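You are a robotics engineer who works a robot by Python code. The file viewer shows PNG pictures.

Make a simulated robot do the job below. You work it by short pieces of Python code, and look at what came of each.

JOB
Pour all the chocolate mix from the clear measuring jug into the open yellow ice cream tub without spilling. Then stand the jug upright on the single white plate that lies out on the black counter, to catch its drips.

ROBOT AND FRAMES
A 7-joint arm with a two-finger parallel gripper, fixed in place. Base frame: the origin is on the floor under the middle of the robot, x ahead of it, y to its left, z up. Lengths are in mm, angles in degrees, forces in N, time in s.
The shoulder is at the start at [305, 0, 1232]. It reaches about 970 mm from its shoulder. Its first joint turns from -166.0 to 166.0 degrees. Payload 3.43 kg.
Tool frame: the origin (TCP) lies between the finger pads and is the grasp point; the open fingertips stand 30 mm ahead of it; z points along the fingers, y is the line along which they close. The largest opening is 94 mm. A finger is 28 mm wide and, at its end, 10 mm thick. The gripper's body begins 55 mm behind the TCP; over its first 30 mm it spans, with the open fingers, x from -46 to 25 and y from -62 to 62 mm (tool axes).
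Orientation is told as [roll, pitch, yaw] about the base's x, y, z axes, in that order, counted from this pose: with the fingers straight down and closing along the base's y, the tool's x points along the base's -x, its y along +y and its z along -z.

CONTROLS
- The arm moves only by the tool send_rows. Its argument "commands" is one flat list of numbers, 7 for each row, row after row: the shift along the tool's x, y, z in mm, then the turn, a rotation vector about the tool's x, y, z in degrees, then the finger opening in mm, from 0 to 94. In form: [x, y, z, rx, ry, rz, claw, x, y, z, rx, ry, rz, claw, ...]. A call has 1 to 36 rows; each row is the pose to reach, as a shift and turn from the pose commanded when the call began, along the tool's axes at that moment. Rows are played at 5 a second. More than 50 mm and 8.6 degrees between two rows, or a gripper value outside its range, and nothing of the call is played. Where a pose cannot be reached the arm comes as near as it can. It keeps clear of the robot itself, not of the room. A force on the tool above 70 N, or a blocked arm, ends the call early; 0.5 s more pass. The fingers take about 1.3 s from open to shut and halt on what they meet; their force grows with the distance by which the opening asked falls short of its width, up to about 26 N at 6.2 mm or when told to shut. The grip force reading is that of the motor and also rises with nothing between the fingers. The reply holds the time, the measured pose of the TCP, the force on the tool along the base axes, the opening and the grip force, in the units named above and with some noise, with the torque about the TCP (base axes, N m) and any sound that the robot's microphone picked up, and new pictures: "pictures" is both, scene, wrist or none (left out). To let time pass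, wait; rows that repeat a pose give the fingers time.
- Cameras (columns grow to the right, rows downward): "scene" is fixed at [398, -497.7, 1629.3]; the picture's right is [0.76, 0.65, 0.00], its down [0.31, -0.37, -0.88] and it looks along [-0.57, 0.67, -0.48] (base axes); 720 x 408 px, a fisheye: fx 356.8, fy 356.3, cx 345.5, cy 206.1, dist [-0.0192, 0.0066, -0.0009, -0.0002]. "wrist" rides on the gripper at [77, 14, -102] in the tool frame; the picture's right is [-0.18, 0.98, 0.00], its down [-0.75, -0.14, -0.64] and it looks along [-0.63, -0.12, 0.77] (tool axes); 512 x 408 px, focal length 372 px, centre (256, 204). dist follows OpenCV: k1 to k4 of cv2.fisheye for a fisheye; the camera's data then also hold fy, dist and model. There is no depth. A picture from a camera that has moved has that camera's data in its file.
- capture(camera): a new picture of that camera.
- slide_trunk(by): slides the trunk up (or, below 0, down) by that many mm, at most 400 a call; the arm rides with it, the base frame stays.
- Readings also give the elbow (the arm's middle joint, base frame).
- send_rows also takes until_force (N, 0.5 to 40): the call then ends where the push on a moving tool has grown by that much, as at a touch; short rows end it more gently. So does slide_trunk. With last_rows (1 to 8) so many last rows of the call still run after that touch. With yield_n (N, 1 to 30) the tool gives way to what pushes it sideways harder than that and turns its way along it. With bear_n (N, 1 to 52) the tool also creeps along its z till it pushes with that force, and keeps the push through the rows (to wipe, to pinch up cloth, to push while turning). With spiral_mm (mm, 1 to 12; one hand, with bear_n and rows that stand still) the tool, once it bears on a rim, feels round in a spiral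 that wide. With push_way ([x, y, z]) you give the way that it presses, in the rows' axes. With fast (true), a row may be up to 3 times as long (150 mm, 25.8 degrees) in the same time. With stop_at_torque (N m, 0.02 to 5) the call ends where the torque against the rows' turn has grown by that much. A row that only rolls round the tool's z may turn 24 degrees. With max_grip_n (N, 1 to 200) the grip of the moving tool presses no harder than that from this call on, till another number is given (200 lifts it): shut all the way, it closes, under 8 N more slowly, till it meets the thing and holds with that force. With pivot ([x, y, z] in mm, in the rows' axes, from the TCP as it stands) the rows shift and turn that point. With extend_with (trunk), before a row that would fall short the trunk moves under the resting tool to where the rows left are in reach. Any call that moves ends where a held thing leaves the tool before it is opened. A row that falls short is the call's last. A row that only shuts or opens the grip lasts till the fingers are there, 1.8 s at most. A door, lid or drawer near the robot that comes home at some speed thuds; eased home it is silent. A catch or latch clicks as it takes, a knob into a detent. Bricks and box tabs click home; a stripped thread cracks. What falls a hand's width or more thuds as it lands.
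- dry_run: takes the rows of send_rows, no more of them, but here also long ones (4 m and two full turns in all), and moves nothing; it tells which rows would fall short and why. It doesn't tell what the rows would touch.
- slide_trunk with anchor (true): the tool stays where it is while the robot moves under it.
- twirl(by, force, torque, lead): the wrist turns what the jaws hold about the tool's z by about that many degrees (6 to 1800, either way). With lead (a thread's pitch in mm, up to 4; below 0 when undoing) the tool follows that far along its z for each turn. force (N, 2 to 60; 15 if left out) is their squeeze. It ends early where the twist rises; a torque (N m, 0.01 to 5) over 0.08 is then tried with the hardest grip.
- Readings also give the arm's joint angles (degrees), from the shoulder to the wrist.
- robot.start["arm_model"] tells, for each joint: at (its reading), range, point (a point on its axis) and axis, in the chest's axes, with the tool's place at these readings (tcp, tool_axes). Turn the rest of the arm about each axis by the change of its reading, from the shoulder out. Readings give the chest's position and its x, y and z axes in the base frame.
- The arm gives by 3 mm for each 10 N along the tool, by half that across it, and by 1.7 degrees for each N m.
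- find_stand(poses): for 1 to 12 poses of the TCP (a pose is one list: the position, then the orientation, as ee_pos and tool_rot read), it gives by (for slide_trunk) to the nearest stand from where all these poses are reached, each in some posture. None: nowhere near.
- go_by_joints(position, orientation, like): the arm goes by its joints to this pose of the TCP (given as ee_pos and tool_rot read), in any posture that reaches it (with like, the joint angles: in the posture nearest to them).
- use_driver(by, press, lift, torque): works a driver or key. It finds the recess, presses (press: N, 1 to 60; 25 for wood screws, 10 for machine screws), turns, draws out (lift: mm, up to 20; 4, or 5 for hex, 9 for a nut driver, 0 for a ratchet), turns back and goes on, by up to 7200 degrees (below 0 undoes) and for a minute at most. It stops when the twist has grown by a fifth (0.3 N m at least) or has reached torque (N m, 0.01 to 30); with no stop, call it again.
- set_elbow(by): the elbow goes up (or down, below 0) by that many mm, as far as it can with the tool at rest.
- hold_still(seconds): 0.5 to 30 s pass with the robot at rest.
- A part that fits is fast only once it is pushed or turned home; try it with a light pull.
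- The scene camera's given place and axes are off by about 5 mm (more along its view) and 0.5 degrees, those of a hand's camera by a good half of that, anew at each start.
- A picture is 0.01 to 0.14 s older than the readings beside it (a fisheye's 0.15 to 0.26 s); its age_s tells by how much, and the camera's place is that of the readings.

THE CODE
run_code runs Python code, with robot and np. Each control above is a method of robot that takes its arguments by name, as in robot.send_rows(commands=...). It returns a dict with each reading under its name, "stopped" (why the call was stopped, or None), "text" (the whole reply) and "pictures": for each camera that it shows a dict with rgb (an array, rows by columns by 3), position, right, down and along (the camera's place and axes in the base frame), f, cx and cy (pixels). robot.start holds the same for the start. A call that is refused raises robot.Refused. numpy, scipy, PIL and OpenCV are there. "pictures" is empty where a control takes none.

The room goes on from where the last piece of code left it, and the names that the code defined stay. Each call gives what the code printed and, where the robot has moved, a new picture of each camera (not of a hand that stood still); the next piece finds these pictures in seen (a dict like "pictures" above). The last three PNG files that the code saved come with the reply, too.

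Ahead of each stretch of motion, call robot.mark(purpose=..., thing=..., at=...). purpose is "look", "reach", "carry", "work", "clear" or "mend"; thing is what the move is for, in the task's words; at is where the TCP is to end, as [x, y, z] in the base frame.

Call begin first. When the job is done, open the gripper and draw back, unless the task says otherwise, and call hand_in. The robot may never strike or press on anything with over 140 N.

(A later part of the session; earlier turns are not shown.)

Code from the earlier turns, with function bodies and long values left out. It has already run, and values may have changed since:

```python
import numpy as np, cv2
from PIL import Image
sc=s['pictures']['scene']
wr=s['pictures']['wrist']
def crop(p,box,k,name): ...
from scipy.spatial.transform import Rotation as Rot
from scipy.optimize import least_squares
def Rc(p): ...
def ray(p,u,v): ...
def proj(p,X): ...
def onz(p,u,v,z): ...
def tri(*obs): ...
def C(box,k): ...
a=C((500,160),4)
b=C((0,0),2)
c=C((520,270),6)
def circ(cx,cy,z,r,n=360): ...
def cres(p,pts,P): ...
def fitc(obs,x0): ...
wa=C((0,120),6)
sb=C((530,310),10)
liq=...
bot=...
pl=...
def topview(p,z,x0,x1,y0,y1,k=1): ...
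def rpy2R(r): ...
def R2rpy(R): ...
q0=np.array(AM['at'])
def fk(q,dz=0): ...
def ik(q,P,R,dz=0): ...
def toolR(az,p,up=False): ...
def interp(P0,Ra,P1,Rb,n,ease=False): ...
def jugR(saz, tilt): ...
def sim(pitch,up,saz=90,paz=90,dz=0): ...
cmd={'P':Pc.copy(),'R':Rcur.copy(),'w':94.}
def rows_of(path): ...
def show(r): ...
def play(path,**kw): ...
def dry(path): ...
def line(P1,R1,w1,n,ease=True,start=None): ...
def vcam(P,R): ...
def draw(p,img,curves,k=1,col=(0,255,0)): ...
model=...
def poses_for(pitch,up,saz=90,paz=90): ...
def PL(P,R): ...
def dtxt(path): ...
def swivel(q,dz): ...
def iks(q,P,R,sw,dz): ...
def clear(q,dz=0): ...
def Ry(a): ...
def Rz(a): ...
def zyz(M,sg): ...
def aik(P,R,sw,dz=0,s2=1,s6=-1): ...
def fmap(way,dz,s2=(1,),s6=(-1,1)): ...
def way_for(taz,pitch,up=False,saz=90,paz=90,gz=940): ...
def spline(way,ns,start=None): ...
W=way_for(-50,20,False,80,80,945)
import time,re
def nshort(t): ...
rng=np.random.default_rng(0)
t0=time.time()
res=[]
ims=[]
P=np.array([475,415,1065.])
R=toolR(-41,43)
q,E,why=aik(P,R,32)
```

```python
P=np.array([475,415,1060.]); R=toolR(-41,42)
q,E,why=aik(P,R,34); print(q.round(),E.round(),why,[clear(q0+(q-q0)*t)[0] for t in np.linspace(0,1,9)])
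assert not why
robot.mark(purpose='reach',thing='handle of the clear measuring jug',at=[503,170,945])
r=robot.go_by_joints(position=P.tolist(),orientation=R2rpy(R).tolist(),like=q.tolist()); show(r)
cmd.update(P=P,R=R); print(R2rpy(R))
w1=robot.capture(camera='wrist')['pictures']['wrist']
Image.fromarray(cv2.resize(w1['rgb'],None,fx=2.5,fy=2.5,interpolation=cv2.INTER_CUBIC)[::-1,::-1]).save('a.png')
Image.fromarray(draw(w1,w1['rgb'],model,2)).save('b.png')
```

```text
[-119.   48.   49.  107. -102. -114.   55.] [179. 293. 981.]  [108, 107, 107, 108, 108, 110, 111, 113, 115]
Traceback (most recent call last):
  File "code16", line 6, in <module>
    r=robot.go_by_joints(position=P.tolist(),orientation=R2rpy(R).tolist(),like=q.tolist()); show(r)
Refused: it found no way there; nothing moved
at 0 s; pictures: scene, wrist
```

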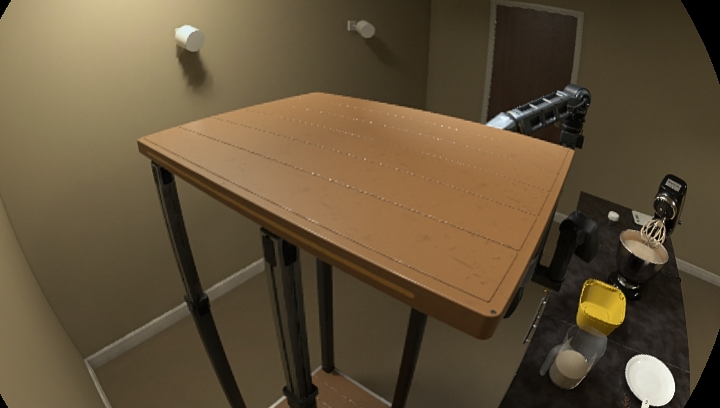

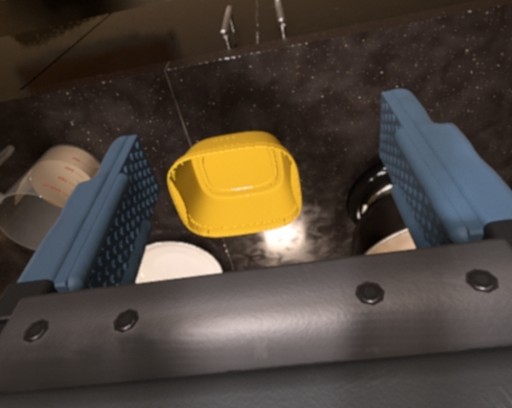

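```python
t0=time.time(); res=[]
while time.time()-t0<50:
    P=np.array([rng.uniform(470,520),rng.uniform(390,470),rng.uniform(1030,1090)]).round(); az=round(rng.uniform(-46,-36)); p=round(rng.uniform(38,44))
    V=np.array([rng.uniform(420,500),rng.uniform(500,580),rng.uniform(1150,1220)]).round(); vaz=round(rng.uniform(-25,-5)); vp=round(rng.uniform(45,65))
    p1=spline([(V,toolR(vaz,vp),94),(P,toolR(az,p),94)],[9,8]); p2=spline([(W[1][1],W[1][2],94),(W[2][1],W[2][2],94)],[10,5],start=p1[-1])
    t=dtxt(p1+p2); res.append((nshort(t),V.tolist(),vaz,vp,P.tolist(),az,p,t[:100]))
for r_ in sorted(res)[:25]: print(r_)
print(len(res))
```

```text
(0, [420.0, 558.0, 1197.0], -12, 59, [494.0, 447.0, 1049.0], -37, 40, 'every row is in reach')
(0, [423.0, 516.0, 1216.0], -22, 62, [506.0, 397.0, 1051.0], -41, 41, 'every row is in reach')
(0, [434.0, 531.0, 1203.0], -16, 57, [511.0, 433.0, 1079.0], -36, 40, 'every row is in reach')
(0, [437.0, 506.0, 1189.0], -21, 46, [500.0, 405.0, 1037.0], -41, 43, 'every row is in reach')
(0, [444.0, 548.0, 1175.0], -10, 57, [511.0, 397.0, 1085.0], -38, 39, 'every row is in reach')
(0, [477.0, 537.0, 1186.0], -9, 47, [502.0, 430.0, 1040.0], -39, 40, 'every row is in reach')
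(1, [421.0, 557.0, 1200.0], -12, 57, [514.0, 453.0, 1063.0], -44, 41, "would fall short: row 21 (row 21: the arm would meet the robot's body; short by 25.0 mm and 2.0 degr")
(1, [440.0, 562.0, 1203.0], -8, 48, [519.0, 455.0, 1037.0], -38, 40, "would fall short: row 20 (row 20: the arm would meet the robot's body; short by 20.0 mm and 2.0 degr")
(1, [444.0, 546.0, 1160.0], -25, 54, [517.0, 425.0, 1076.0], -41, 39, "would fall short: row 19 (row 19: the arm would meet the robot's body; short by 11.0 mm and 1.0 degr")
(1, [446.0, 512.0, 1219.0], -7, 51, [507.0, 428.0, 1050.0], -39, 43, "would fall short: row 4 (row 4: the arm would meet the robot's body; short by 15.0 mm and 5.0 degree")
(1, [446.0, 515.0, 1197.0], -21, 57, [499.0, 391.0, 1076.0], -36, 42, "would fall short: row 13 (row 13: the arm would meet the robot's body; short by 27.0 mm and 3.0 degr")
(1, [447.0, 524.0, 1188.0], -13, 57, [504.0, 435.0, 1053.0], -40, 42, "would fall short: row 19 (row 19: the arm would meet the robot's body; short by 12.0 mm and 2.0 degr")
(1, [451.0, 506.0, 1183.0], -16, 53, [505.0, 414.0, 1076.0], -40, 39, "would fall short: row 4 (row 4: the arm would meet the robot's body; short by 17.0 mm and 4.0 degree")
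(1, [458.0, 544.0, 1171.0], -16, 46, [509.0, 391.0, 1064.0], -44, 43, "would fall short: row 19 (row 19: the arm would meet the robot's body; short by 9.0 mm and 1.0 degre")
(1, [460.0, 560.0, 1214.0], -15, 62, [519.0, 458.0, 1055.0], -36, 44, "would fall short: row 19 (row 19: the arm would meet the robot's body; short by 4.0 mm and 1.0 degre")
(1, [462.0, 518.0, 1204.0], -22, 57, [512.0, 452.0, 1083.0], -40, 40, "would fall short: row 20 (row 20: the arm would meet the robot's body; short by 23.0 mm and 2.0 degr")
(1, [468.0, 541.0, 1208.0], -12, 50, [494.0, 405.0, 1088.0], -37, 44, "would fall short: row 14 (row 14: the arm would meet the robot's body; short by 25.0 mm and 3.0 degr")
(1, [483.0, 537.0, 1201.0], -14, 65, [508.0, 458.0, 1038.0], -41, 40, "would fall short: row 19 (row 19: the arm would meet the robot's body; short by 9.0 mm and 1.0 degre")
(1, [487.0, 561.0, 1198.0], -7, 61, [511.0, 421.0, 1058.0], -38, 42, "would fall short: row 15 (row 15: the arm would meet the robot's body; short by 7.0 mm and 1.0 degre")
(1, [492.0, 547.0, 1153.0], -11, 56, [499.0, 400.0, 1086.0], -39, 43, "would fall short: row 14 (row 14: the arm would meet the robot's body; short by 10.0 mm and 2.0 degr")
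(1, [497.0, 557.0, 1219.0], -14, 65, [520.0, 411.0, 1080.0], -44, 42, "would fall short: row 19 (row 19: the arm would meet the robot's body; short by 7.0 mm and 1.0 degre")
(1, [498.0, 506.0, 1205.0], -15, 48, [514.0, 396.0, 1031.0], -43, 40, "would fall short: row 13 (row 13: the arm would meet the robot's body; short by 7.0 mm and 1.0 degre")
(1, [500.0, 562.0, 1208.0], -20, 48, [508.0, 439.0, 1049.0], -39, 41, "would fall short: row 16 (row 16: the arm would meet the robot's body; short by 5.0 mm and 0.0 degre")
(2, [430.0, 549.0, 1169.0], -17, 48, [506.0, 463.0, 1087.0], -38, 39, "would fall short: row 4, 20 (row 4: the arm would meet the robot's body; short by 9.0 mm and 3.0 deg")
(2, [449.0, 546.0, 1187.0], -18, 58, [509.0, 456.0, 1054.0], -43, 40, "would fall short: row 20, 24 (row 20: the arm would meet the robot's body; short by 22.0 mm and 2.0 ")
67
at 0 s; pictures: scene, wrist
```

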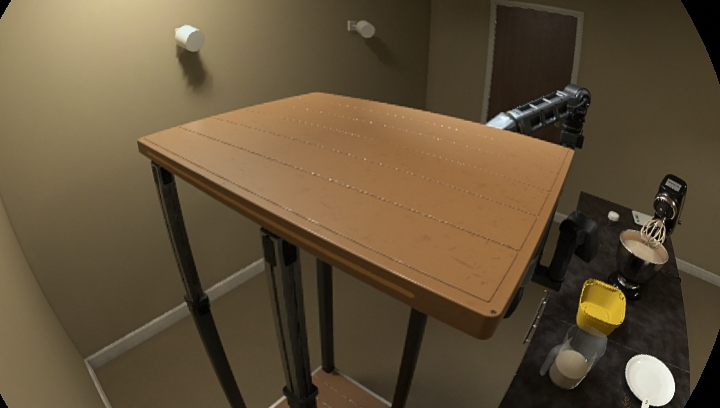

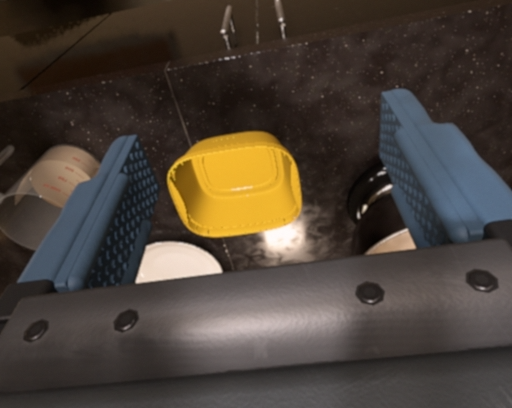

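```python
def steps(path):
    Wp=[(cmd['P'],cmd['R'],0)]+list(path)
    return max(np.linalg.norm(b_[0]-a_[0]) for a_,b_ in zip(Wp,Wp[1:])).round(1),max(np.degrees(Rot.from_matrix(b_[1]@a_[1].T).magnitude()) for a_,b_ in zip(Wp,Wp[1:])).round(1)
p1=spline([(np.array([423,516,1216.]),toolR(-22,62),94),(np.array([506,397,1051.]),toolR(-41,41),94)],[9,8]); print(steps(p1))
robot.mark(purpose='reach',thing='handle of the clear measuring jug',at=[503,170,945])
r=play(p1,pictures='both'); w1=r['pictures']['wrist']; s1=r['pictures']['scene']
Image.fromarray(cv2.resize(w1['rgb'],None,fx=2.5,fy=2.5,interpolation=cv2.INTER_CUBIC)[::-1,::-1]).save('a.png')
Image.fromarray(draw(w1,w1['rgb'],model,2)).save('b.png')
```

```text
(np.float64(36.8), np.float64(5.6))
{'stopped': None, 'clock': 4.5, 'ee_pos': [505.0, 396.5, 1053.9], 'tool_rot': [0.2, -49.0, -41.2], 'ft_force': [0.1, 0.5, -0.1], 'ft_torque': [0.01, 0.03, -0.02], 'grip_width': 93.9, 'grip_force': 0.1, 'joint angles': [-118.0, 47.3, 52.0, 109.1, -101.8, -109.4, 52.9], 'elbow': [185.6, 289.5, 980.4], 'chest position': [306.4, 2.5, 1230.8]}
{"joints allow a turn about the tool's z of": [120.0, -10.0]}
cmd [ 506.  397. 1051.] [  0. -49. -41.]
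at 5 s; pictures: scene, wrist, a.png, b.png
```

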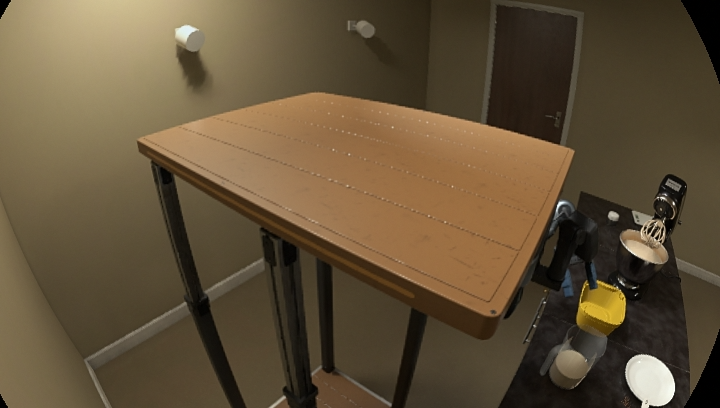

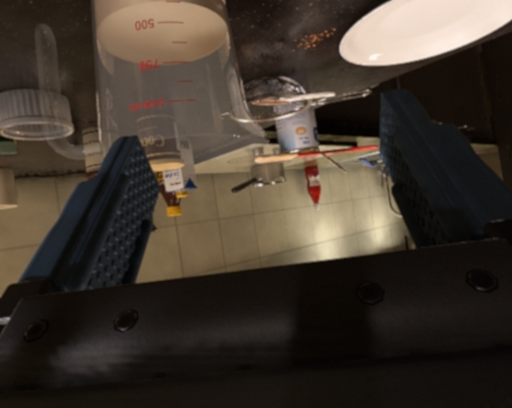

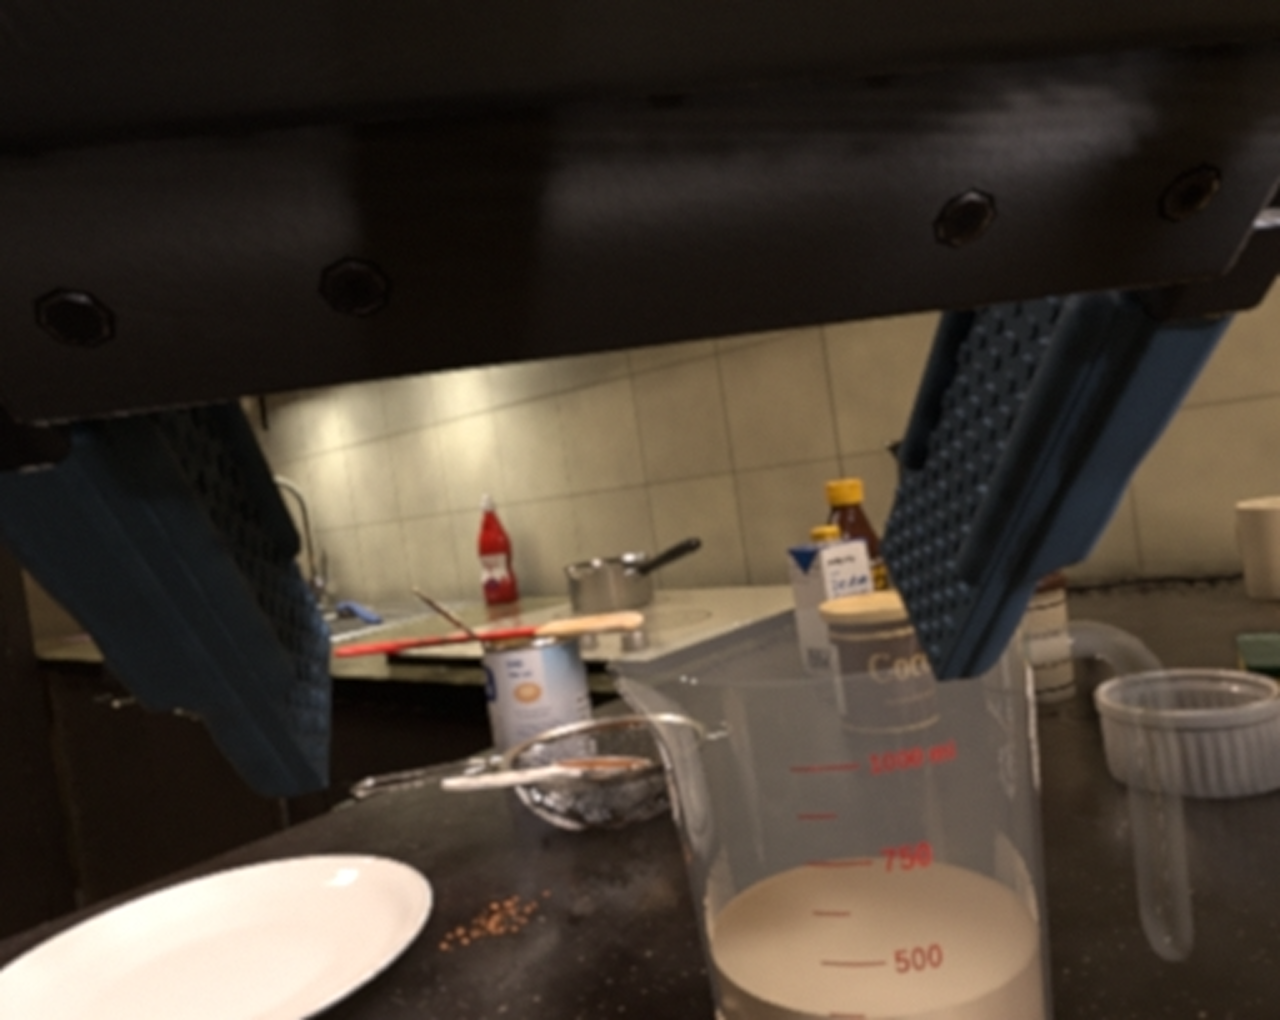

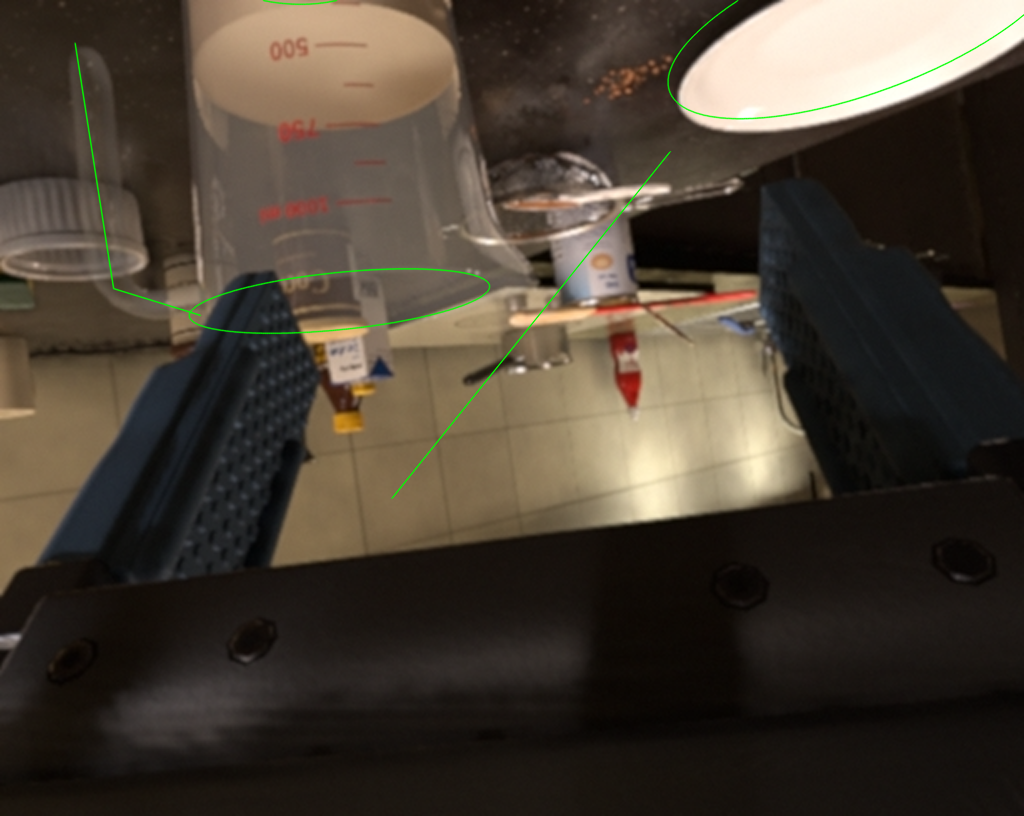

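```python
def avgcap(cam,n=6):
    ps=[robot.capture(camera=cam)['pictures'][cam] for i in range(n)]; p=dict(ps[-1]); p['rgb']=np.mean([x['rgb'] for x in ps],0).round().astype(np.uint8)
    for k in ('position','right','down','along'): p[k]=np.mean([x[k] for x in ps],0)
    return p
def gam(p,gm=0.7): return (255*(p['rgb']/255.)**gm).astype(np.uint8)
w1=avgcap('wrist'); print(w1['position'])
crop(gam(w1),(0,0,280,190),4,'a.png')
crop(gam(w1),(232,0,512,190),4,'b.png')
s1=avgcap('scene'); crop(gam(s1,.6),(530,270,690,408),7,'c.png')
```

```text
[ 419.7  489.7 1061.9]
at 5 s; pictures: a.png, b.png, c.png
```

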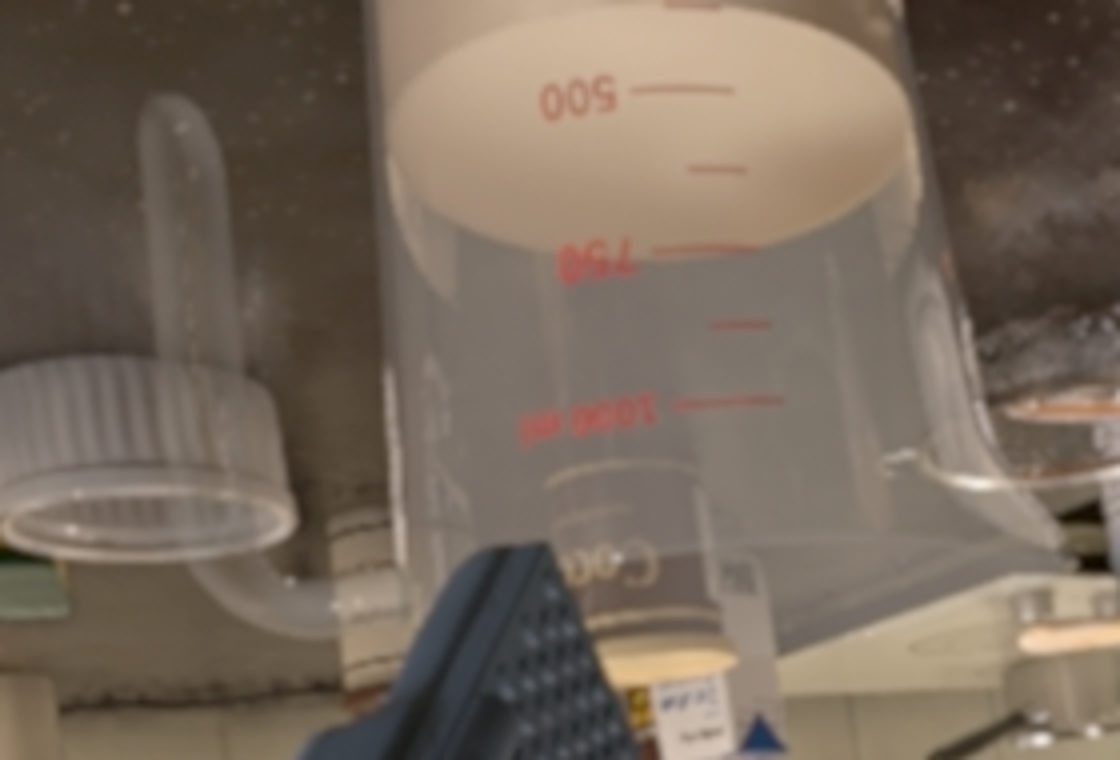

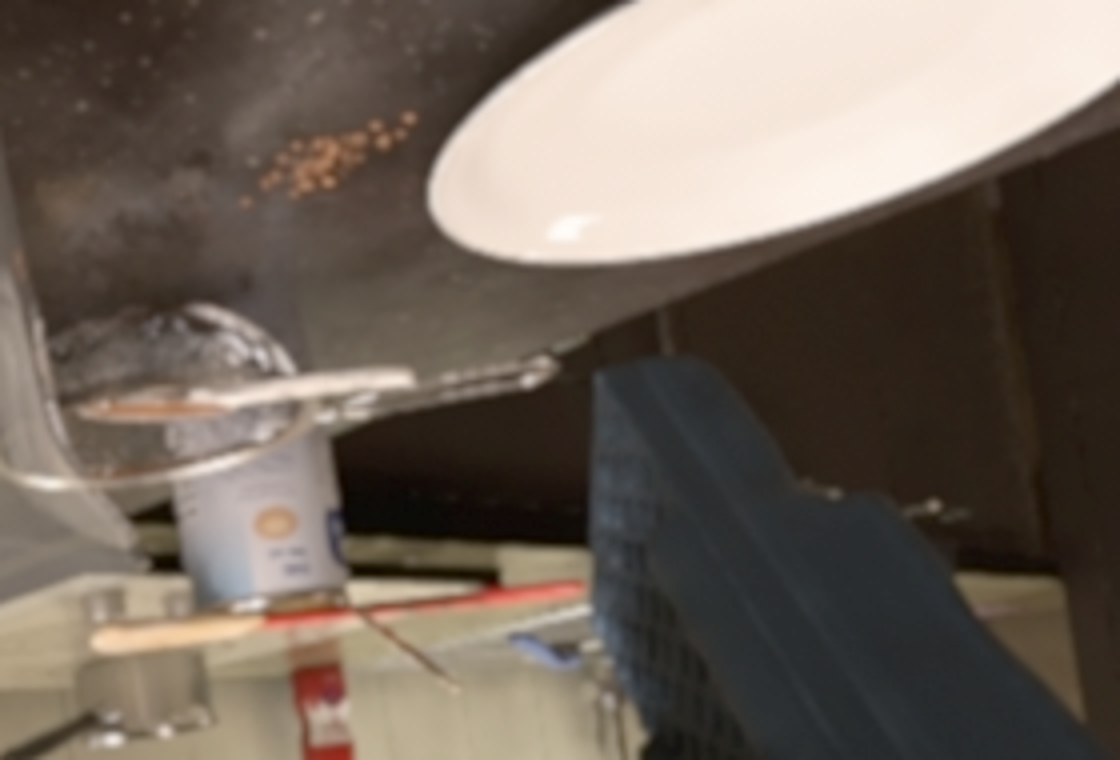

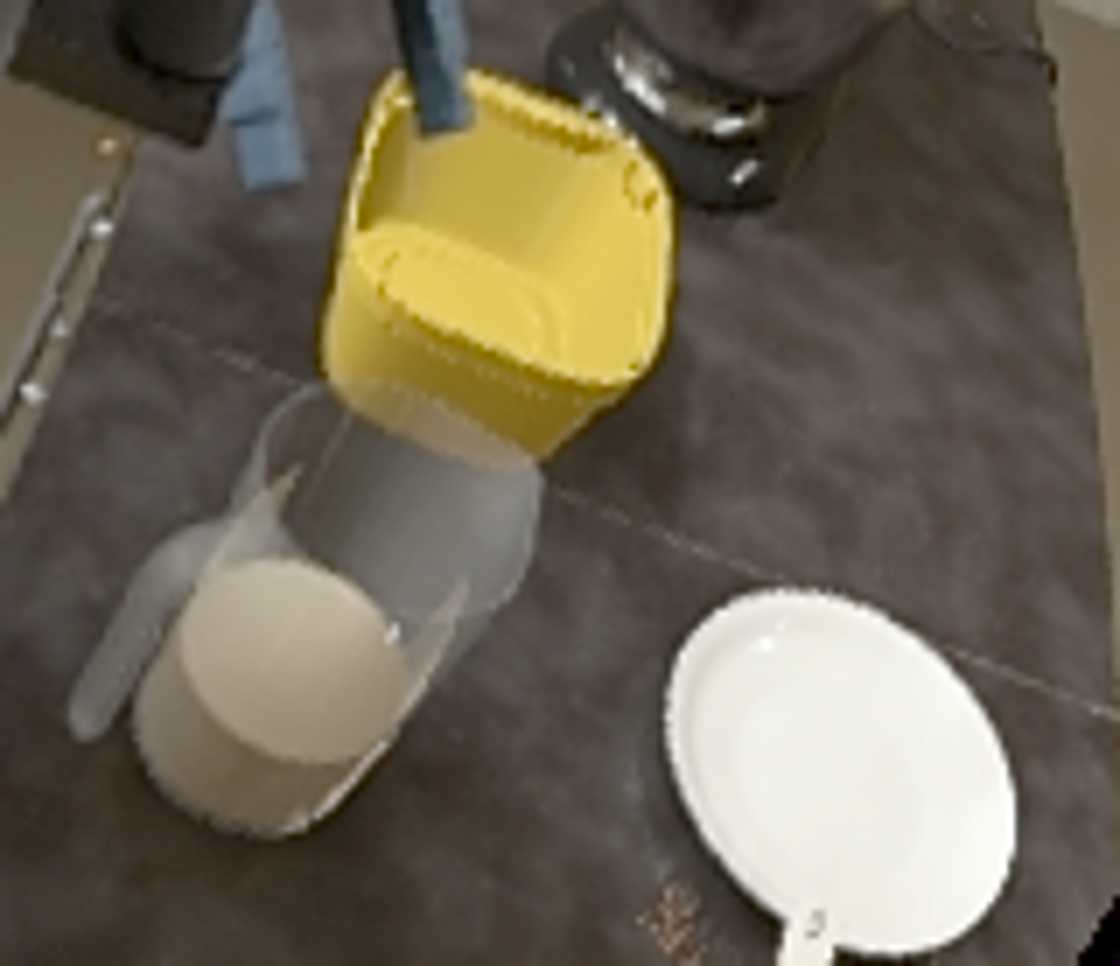

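```python
A1=C((0,0),4); B1=C((232,0),4); S1=C((530,270),7)
def adj(p,e):
    M=Rc(p); M2=M@Rot.from_rotvec(np.radians(e[:3])).as_matrix(); q=dict(p); q.update(position=np.array(p['position'])+M@e[3:6],right=M2[:,0],down=M2[:,1],along=M2[:,2]); return q
cams={'s':sc,'w0':wr,'w1':w1}
circs={'liq':([574,229,907,50],[('s',liq[0][1]),('w0',liq[1][1]),('w1',[A1(*q) for q in [(388,140),(410,85),(470,43),(550,15),(630,4),(780,15),(860,55),(908,120),(880,185),(820,225),(740,252),(530,250),(450,220),(405,180)]])]),
 'bot':([574,229,853,47],[('s',bot[0][1]),('w0',bot[1][1])]),
 'plate':([859,326,876,100],[('s',pl[0][1]),('w0',pl[1][1]),('w1',[B1(*q) for q in [(630,2),(540,55),(470,115),(428,190),(455,238),(520,262),(600,266),(720,254),(850,217),(980,162),(1110,88)]])])}
pnts={'tip':([503,170,892],[('s',sb(130,632)),('w0',wa(58,178)),('w1',A1(178,130))]),
 'spout':([630,275,1003],[('s',S1(541,466)),('w1',A1(1075,565))]),
 'spoon':([820,200,910],[('s',S1(812,905)),('w1',B1(412,378))]),
 'crumbs':([780,220,851],[('s',S1(675,925)),('w1',B1(325,160))]),
 'seam':([437,446,850],[('s',a(168,615)),('w0',b(331,141))]),
 'm500':([550,270,925],[('w0',wa(417,297)),('w1',A1(578,98))]),
 'm750':([550,270,950],[('w0',wa(376,355)),('w1',A1(597,260))]),
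 'm1000':([550,270,975],[('w0',wa(313,405)),('w1',A1(588,420))])}
P1m=np.array(r['ee_pos']); R1m=rpy2R(r['tool_rot'])
known=[('s',S1(275,183),P1m+R1m@[0,-52,30]),('s',S1(447,126),P1m+R1m@[0,52,30])]
lines=[('s',a(755,847),1),('s',S1(230,357),1),('s',S1(650,530),1),('w0',b(466,538),1),('w0',b(380,282),1),('s',a(0,990),0),('s',a(325,125),0),('w0',b(220,163),0),('w0',b(600,90),0)]
def bundle():
    x0=np.r_[np.zeros(12),np.concatenate([v[0] for v in circs.values()]),np.concatenate([v[0] for v in pnts.values()])]
    def unpack(x):
        cs={k:adj(p,x[:6] if k=='s' else x[6:12]) for k,p in cams.items()}; i=12; o={}
        for k in circs: o[k]=x[i:i+4]; i+=4
        for k in pnts: o[k]=x[i:i+3]; i+=3
        return cs,o
    def f(x):
        cs,o=unpack(x); e=[x[:12]/np.array([.5,.5,.5,5,5,8,.3,.3,.3,3,3,4])]
        for k,(_,ob) in circs.items(): e+=[cres(cs[c_],pts,circ(*o[k],120))/(1.5 if k=='bot' else 0.7) for c_,pts in ob]
        for k,(_,ob) in pnts.items(): e+=[(proj(cs[c_],o[k])[0]-uv)/(2 if k=='crumbs' else 1.) for c_,uv in ob]
        e+=[(proj(cs[c_],X)[0]-uv)/0.8 for c_,uv,X in known]
        e+=[[(onz(cs[c_],*uv,o['seam'][2])[k]-o['seam'][k])/4] for c_,uv,k in lines]
        e+=[[(o['crumbs'][2]-1-o['seam'][2])/2,(o['bot'][2]-3-o['seam'][2])/2],(o['bot'][:2]-o['liq'][:2])/0.5]
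        return np.concatenate(e)
    rr=least_squares(f,x0,loss='soft_l1'); cs,o=unpack(rr.x); print('rms',np.sqrt(np.mean(rr.fun**2)).round(2),rr.x[:12].round(2))
    for k,v in o.items(): print(k,v.round(1))
    return cs,o,rr.x[:12]
cs,ob,ce=bundle()
for k in ('tip','spout'):
    d=ob[k][:2]-ob['liq'][:2]; print(k,np.linalg.norm(d).round(1),np.degrees(np.arctan2(d[1],d[0])).round(1))
```

```text
rms 0.52 [ 0.26  0.29 -0.01  2.31  0.11 -4.36  0.23 -0.02 -0.27 -2.73  2.57  0.13]
liq [576.1 229.9 911.7  51. ]
bot [576.1 229.7 862.4  49.3]
plate [863.2 326.4 880.2 101.7]
tip [503.4 171.1 896.5]
spout [ 631.8  275.9 1005.8]
spoon [835.4 207.7 919.4]
crumbs [791.3 218.7 860.6]
seam [440.8 446.2 859.1]
m500 [537.8 269.6 929. ]
m750 [536.3 271.5 957.3]
m1000 [532.  269.4 983.7]
tip 93.4 -141.0
spout 72.4 39.5
at 5 s; pictures: none, as the robot has not moved
```

```python
JC=np.array([576.1,229.9,860.]); SAZ=39.2; RJ=jugR(SAZ,0)
def onplane(p,uv,P0,n):
    o,d=ray(p,*uv); return o+d*((P0-o)@n)/(d@n)
def inj(p,uv,off=0): return (RJ.T@(onplane(p,uv,JC+RJ[:,1]*off,RJ[:,1])-JC))[[0,2]].round(1).tolist()
print('handle outer',[inj(cs['w1'],A1(*q)) for q in [(170,93),(140,140),(147,250),(158,350),(175,480),(190,570),(240,620),(320,638)]])
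print('handle inner',[inj(cs['w1'],A1(*q)) for q in [(220,150),(233,250),(244,350),(258,480),(272,560),(310,580)]])
print('wall handle side',[inj(cs['w1'],A1(*q)) for q in [(363,5),(372,200),(383,380),(397,560)]])
print('wall spout side',[inj(cs['w1'],A1(*q)) for q in [(905,5),(925,130),(950,250),(975,350),(1000,450),(1040,510),(1075,565),(900,612),(790,655)]])
def rrect(cx,cy,z,hx,hy,n_,ang,n=160):
    t=np.linspace(0,2*np.pi,n); rr=(np.abs(np.cos(t))**n_+np.abs(np.sin(t))**n_)**(-1/n_)
    return np.c_[hx*rr*np.cos(t),hy*rr*np.sin(t),np.zeros(n)]@Rz(ang).T+[cx,cy,z]
tub_s=[c(*q) for q in [(420,49),(470,62),(530,85),(595,113),(625,148),(637,200),(634,260),(617,310),(385,75),(365,130),(354,195)]]
tub_w=[b(*q) for q in [(334,360),(345,400),(365,445),(400,470),(450,473),(520,463),(580,447),(600,420),(602,380),(594,330),(572,297),(345,327)]]
tub_s2=[c(*q) for q in [(385,252),(440,285),(500,312),(570,333)]]; tub_w2=[b(*q) for q in [(400,303),(470,289),(530,284)]]
rr=least_squares(lambda x:np.r_[cres(cs['s'],tub_s+tub_s2,rrect(*x)),cres(cs['w0'],tub_w+tub_w2,rrect(*x))],[615,520,945,78,95,4,0]); TUB=rr.x; print(TUB.round(1),np.sqrt(np.mean(rr.fun**2)))
Image.fromarray(draw(cs['w0'],wr['rgb'],[rrect(*TUB)],4)[450:1050,600:1300]).save('a.png')
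Image.fromarray(draw(cs['s'],gam(sc),[rrect(*TUB),circ(*ob['liq']),circ(576,230,1010,58),circ(576,230,861,49)],6)[1620:2400,3150:3850]).save('b.png')
print('spoon bowl',onz(cs['w1'],*B1(150,408),915).round(),'sieve bottom',onz(cs['w1'],*B1(170,305),866).round(),'sieve handle end',onz(cs['w1'],*B1(552,367),864).round())
print('mixer base',onz(cs['s'],*c(690,180),862).round(),onz(cs['w0'],*b(697,400),870).round())
mb=[('s',[a(*q) for q in [(478,305),(515,278),(600,310),(655,350),(675,390),(630,415),(560,390),(500,345)]]),('w0',[b(*q) for q in [(732,507),(770,477),(812,458)]])]
print('mixer bowl',fitc([(cs[k],v) for k,v in mb],[750,850,1050,110]))
```

```text
handle outer [[-94.6, 28.6], [-101.5, 37.4], [-102.7, 59.7], [-102.9, 80.0], [-102.7, 106.2], [-101.9, 124.4], [-93.5, 135.5], [-78.6, 141.1]]
handle inner [[-86.3, 41.2], [-86.1, 61.7], [-86.4, 82.0], [-86.8, 108.2], [-85.9, 124.5], [-79.1, 129.4]]
wall handle side [[-54.8, 14.9], [-57.9, 54.7], [-60.1, 91.2], [-61.8, 127.5]]
wall spout side [[53.5, 26.7], [54.1, 53.0], [55.8, 78.3], [58.1, 99.4], [60.3, 120.4], [66.7, 133.6], [72.3, 145.6], [35.8, 150.6], [12.8, 156.4]]
[6.225e+02 5.163e+02 9.431e+02 8.830e+01 1.026e+02 3.500e+00 4.000e-01] 0.5358169131622054
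spoon bowl [778. 143. 915.] sieve bottom [817. 123. 866.] sieve handle end [1057.  136.  864.]
mixer base [788. 719. 862.] [728. 703. 870.]
mixer bowl (array([ 739.6,  783.8, 1051.9,  110.6]), np.float64(0.48))
at 5 s; pictures: a.png, b.png
```

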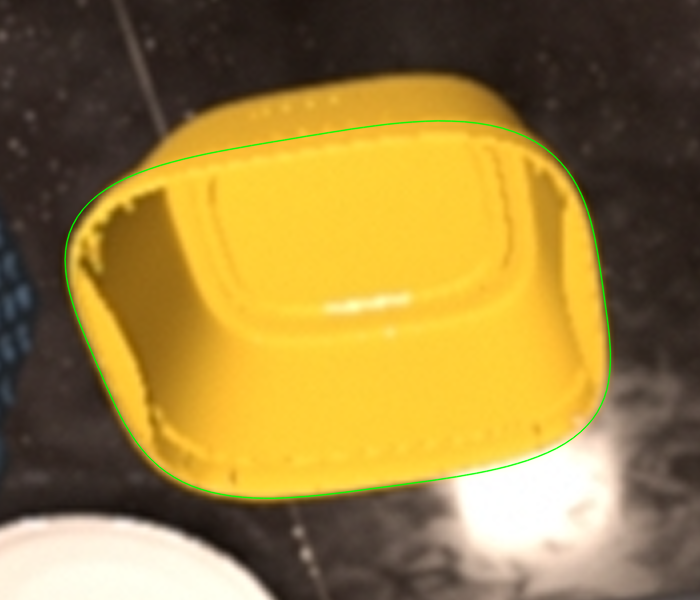

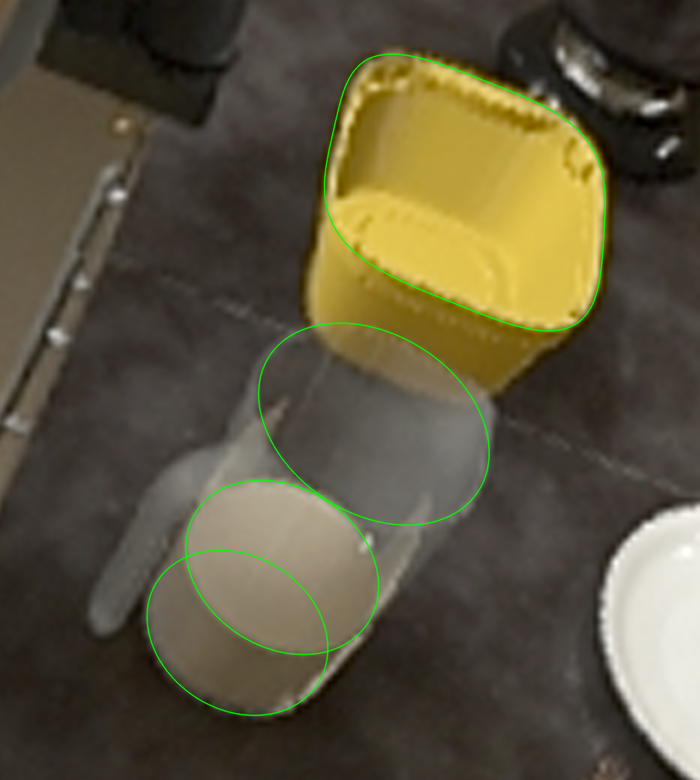

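```python
tc=vcam(np.zeros(3),np.eye(3))
for nm,qs in [('R inner',[(765,186),(795,262),(925,480)]),('R outer',[(820,180),(865,245),(910,250),(965,325),(1022,385)]),('L inner',[(273,270),(140,580)]),('L outer',[(228,282),(190,360),(158,368),(100,465),(40,560)])]:
    print(nm,[onplane(tc,b(*q),np.array([14,0,0]),np.array([1,0,0]))[1:].round().tolist() for q in qs])
LIP=np.array([72.4,0,146.]); HND=np.array([-94.5,0,87.]); TC=np.array([622.5,516.3,0]); PLT=np.array([863.2,326.4,866.])
def plan(pitch,saz,paz):
    G=JC+RJ@HND; RG=toolR(SAZ-90,pitch); gR=RJ.T@RG; sd=Rz(saz)[:,0]
    def at(t,o,z): Rj=jugR(saz,t); return (TC+sd*o+[0,0,z]+Rj@(HND-LIP),Rj@gR,0)
    Rp=jugR(paz,0)
    return [(G-RG[:,2]*80,RG,30),(G,RG,30),(G+[0,0,60],RG,0),at(55,-30,1000),at(115,-10,975),at(60,-10,1030),(PLT+Rp@HND+[0,0,40],Rp@gR,0)]
for pitch in (15,20,28):
  for saz in (70,90):
    Wy=plan(pitch,saz,45); path=[]
    for w_,n in zip(Wy,[8,2,2,8,5,4,7]): path+=line(*w_,n,False,start=path[-1] if path else None)
    print(pitch,saz,dtxt(path)[:170])
    print('    ',[aik(P,R,30,0 if i<2 else 100)[0][4:].round().tolist() for i,(P,R,_) in enumerate(Wy)])
```

```text
R inner [[49.0, 27.0], [46.0, 0.0], [46.0, -46.0]]
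R outer [[58.0, 26.0], [57.0, 2.0], [62.0, -2.0], [61.0, -21.0], [62.0, -34.0]]
L inner [[-45.0, 28.0], [-43.0, -47.0]]
L outer [[-54.0, 26.0], [-53.0, 0.0], [-58.0, -1.0], [-58.0, -24.0], [-59.0, -41.0]]
15 70 every row is in reach
     [[-114.0, -110.0, 63.0], [-107.0, -102.0, 64.0], [-103.0, -103.0, 70.0], [-111.0, -88.0, 5.0], [-126.0, -92.0, -38.0], [-114.0, -88.0, -3.0], [-98.0, -76.0, 72.0]]
15 90 every row is in reach
     [[-114.0, -110.0, 63.0], [-107.0, -102.0, 64.0], [-103.0, -103.0, 70.0], [-93.0, -64.0, -7.0], [-119.0, -69.0, -43.0], [-96.0, -66.0, -15.0], [-98.0, -76.0, 72.0]]
20 70 every row is in reach
     [[-112.0, -111.0, 61.0], [-104.0, -103.0, 62.0], [-100.0, -104.0, 69.0], [-110.0, -92.0, 4.0], [-129.0, -97.0, -35.0], [-114.0, -92.0, -3.0], [-92.0, -78.0, 68.0]]
20 90 every row is in reach
     [[-112.0, -111.0, 61.0], [-104.0, -103.0, 62.0], [-100.0, -104.0, 69.0], [-94.0, -70.0, -7.0], [-123.0, -74.0, -40.0], [-98.0, -71.0, -14.0], [-92.0, -78.0, 68.0]]
28 70 every row is in reach
     [[-108.0, -112.0, 56.0], [-98.0, -106.0, 58.0], [-94.0, -105.0, 65.0], [-110.0, -99.0, 3.0], [-132.0, -106.0, -31.0], [-114.0, -100.0, -3.0], [-85.0, -81.0, 63.0]]
28 90 every row is in reach
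     [[-108.0, -112.0, 56.0], [-98.0, -106.0, 58.0], [-94.0, -105.0, 65.0], [-96.0, -78.0, -8.0], [-129.0, -82.0, -35.0], [-101.0, -79.0, -14.0], [-85.0, -81.0, 63.0]]
at 5 s; pictures: scene, wrist
```

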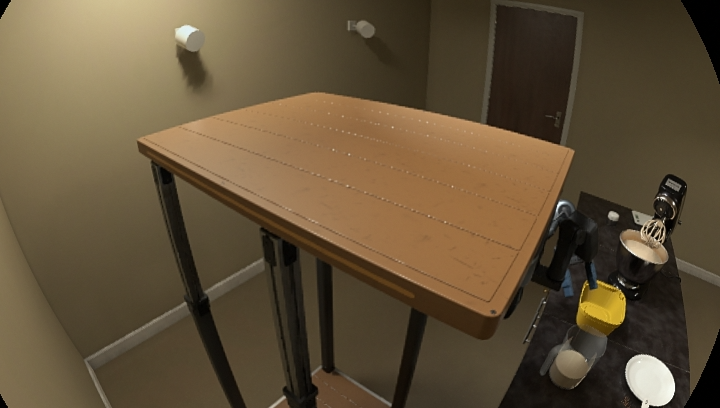

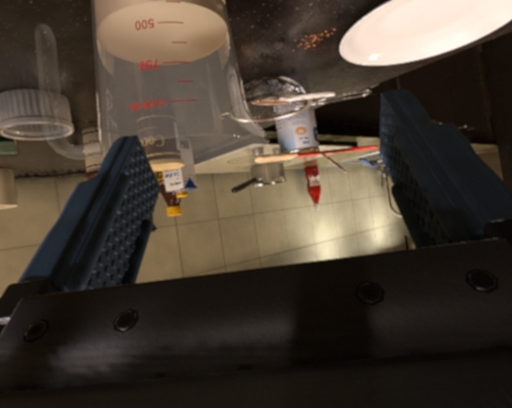

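```python
def boxpts(x0,x1,y0,y1,z0,z1,n=6):
    return np.array([[x,y,z] for x in np.linspace(x0,x1,n) for y in np.linspace(y0,y1,n) for z in np.linspace(z0,z1,n)])
def handpts(w): return {'fing':np.vstack([boxpts(-14,14,w/2,w/2+10,0,30),boxpts(-14,14,w/2,w/2+15,-55,0)]),'body':boxpts(-46,25,-62,62,-85,-55,9),'cam':boxpts(55,108,-12,40,-135,-85)}
def jugclear(P,R,w):
    out=[]
    for k,X in handpts(w).items():
        Y=X@R.T+P-JC; rad=np.hypot(Y[:,0],Y[:,1])-(51+0.058*np.clip(Y[:,2],0,160)); out.append(round(float(np.where(Y[:,2]>162,np.hypot(np.maximum(rad,0),Y[:,2]-162),rad).min())))
    return out+[round(float((handpts(w)['cam']@R.T+P)[:,2].min()))]
HND=np.array([-94.5,0,99.]); H=JC+RJ@HND; RG=toolR(SAZ-90,15)
p2=spline([(np.array([455,300,1010.]),toolR(-47,25),50),(H-RG[:,2]*85,RG,30)],[7,7]); print(steps(p2))
for x in p2: print(x[0].round(),round(x[2]),jugclear(*x))
print(jugclear(H-RG[:,2]*12,RG,30))
print(dtxt(p2+line(H-RG[:,2]*12,RG,30,6,start=p2[-1])))
```

```text
(np.float64(22.4), np.float64(3.3))
[ 504.  394. 1050.] 88 [118, 151, 214, 1023]
[ 498.  385. 1046.] 81 [107, 149, 210, 1015]
[ 490.  372. 1040.] 75 [92, 145, 204, 1005]
[ 481.  355. 1033.] 69 [76, 140, 197, 991]
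[ 471.  337. 1026.] 63 [61, 134, 191, 977]
[ 462.  318. 1018.] 56 [50, 126, 184, 962]
[ 455.  300. 1010.] 50 [41, 117, 175, 948]
[ 450.  283. 1003.] 47 [35, 107, 166, 935]
[448. 269. 997.] 44 [30, 97, 157, 925]
[448. 257. 991.] 41 [28, 88, 149, 915]
[448. 247. 987.] 39 [26, 80, 141, 908]
[449. 240. 984.] 36 [26, 75, 136, 903]
[450. 235. 982.] 33 [26, 71, 132, 900]
[451. 234. 981.] 30 [27, 70, 130, 899]
[7, 2, 66, 880]
every row is in reach
at 5 s; pictures: scene, wrist
```

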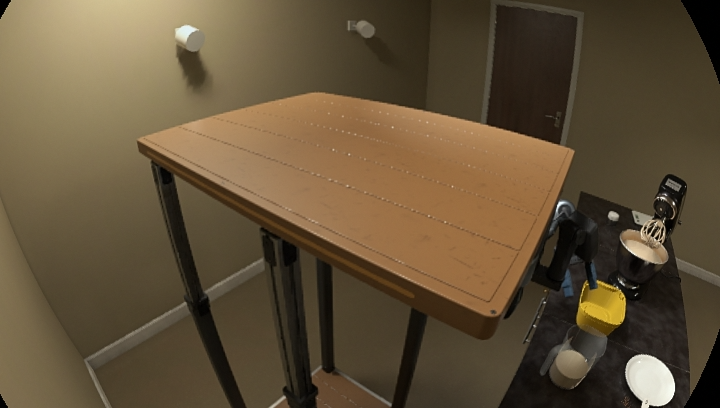

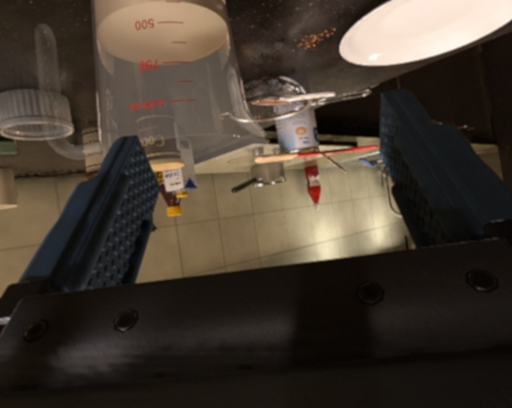

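```python
robot.mark(purpose='reach',thing='handle of the clear measuring jug',at=(H-RG[:,2]*10).round().tolist())
r=play(p2); r2=r
w2=avgcap('wrist'); s2=avgcap('scene')
def jugmodel(Pj,Rj):
    cu=[circ(0,0,0,49,60),circ(0,0,52,51,60),np.array([[-94.5,0,36],[-94.5,0,124],[-80,0,135],[-60,0,135]]),np.array([[52,0,0],[60,0,120],LIP,[0,58,157]])]
    return [x@Rj.T+Pj for x in cu]
Image.fromarray(draw(adj(w2,ce[6:]),gam(w2),jugmodel(JC,RJ),2)).save('a.png')
crop(gam(w2),(160,0,440,240),4,'b.png')
crop(gam(s2,.6),(480,270,640,408),7,'c.png')
```

```text
{'stopped': None, 'clock': 7.8, 'ee_pos': [450.7, 232.8, 982.6], 'tool_rot': [0.6, -74.7, -51.4], 'ft_force': [0.7, 0.1, -1.0], 'ft_torque': [0.02, -0.02, 0.0], 'grip_width': 30.2, 'grip_force': 0.0, 'joint angles': [-155.5, 32.8, 87.8, 123.2, -118.3, -104.5, 64.1], 'elbow': [121.6, 126.0, 893.5], 'chest position': [306.5, -0.2, 1231.3]}
{"joints allow a turn about the tool's z of": [110.0, -20.0]}
cmd [451.  233.8 981. ] [ -0.  -75.  -50.8]
at 8 s; pictures: scene, wrist, a.png, b.png, c.png
```

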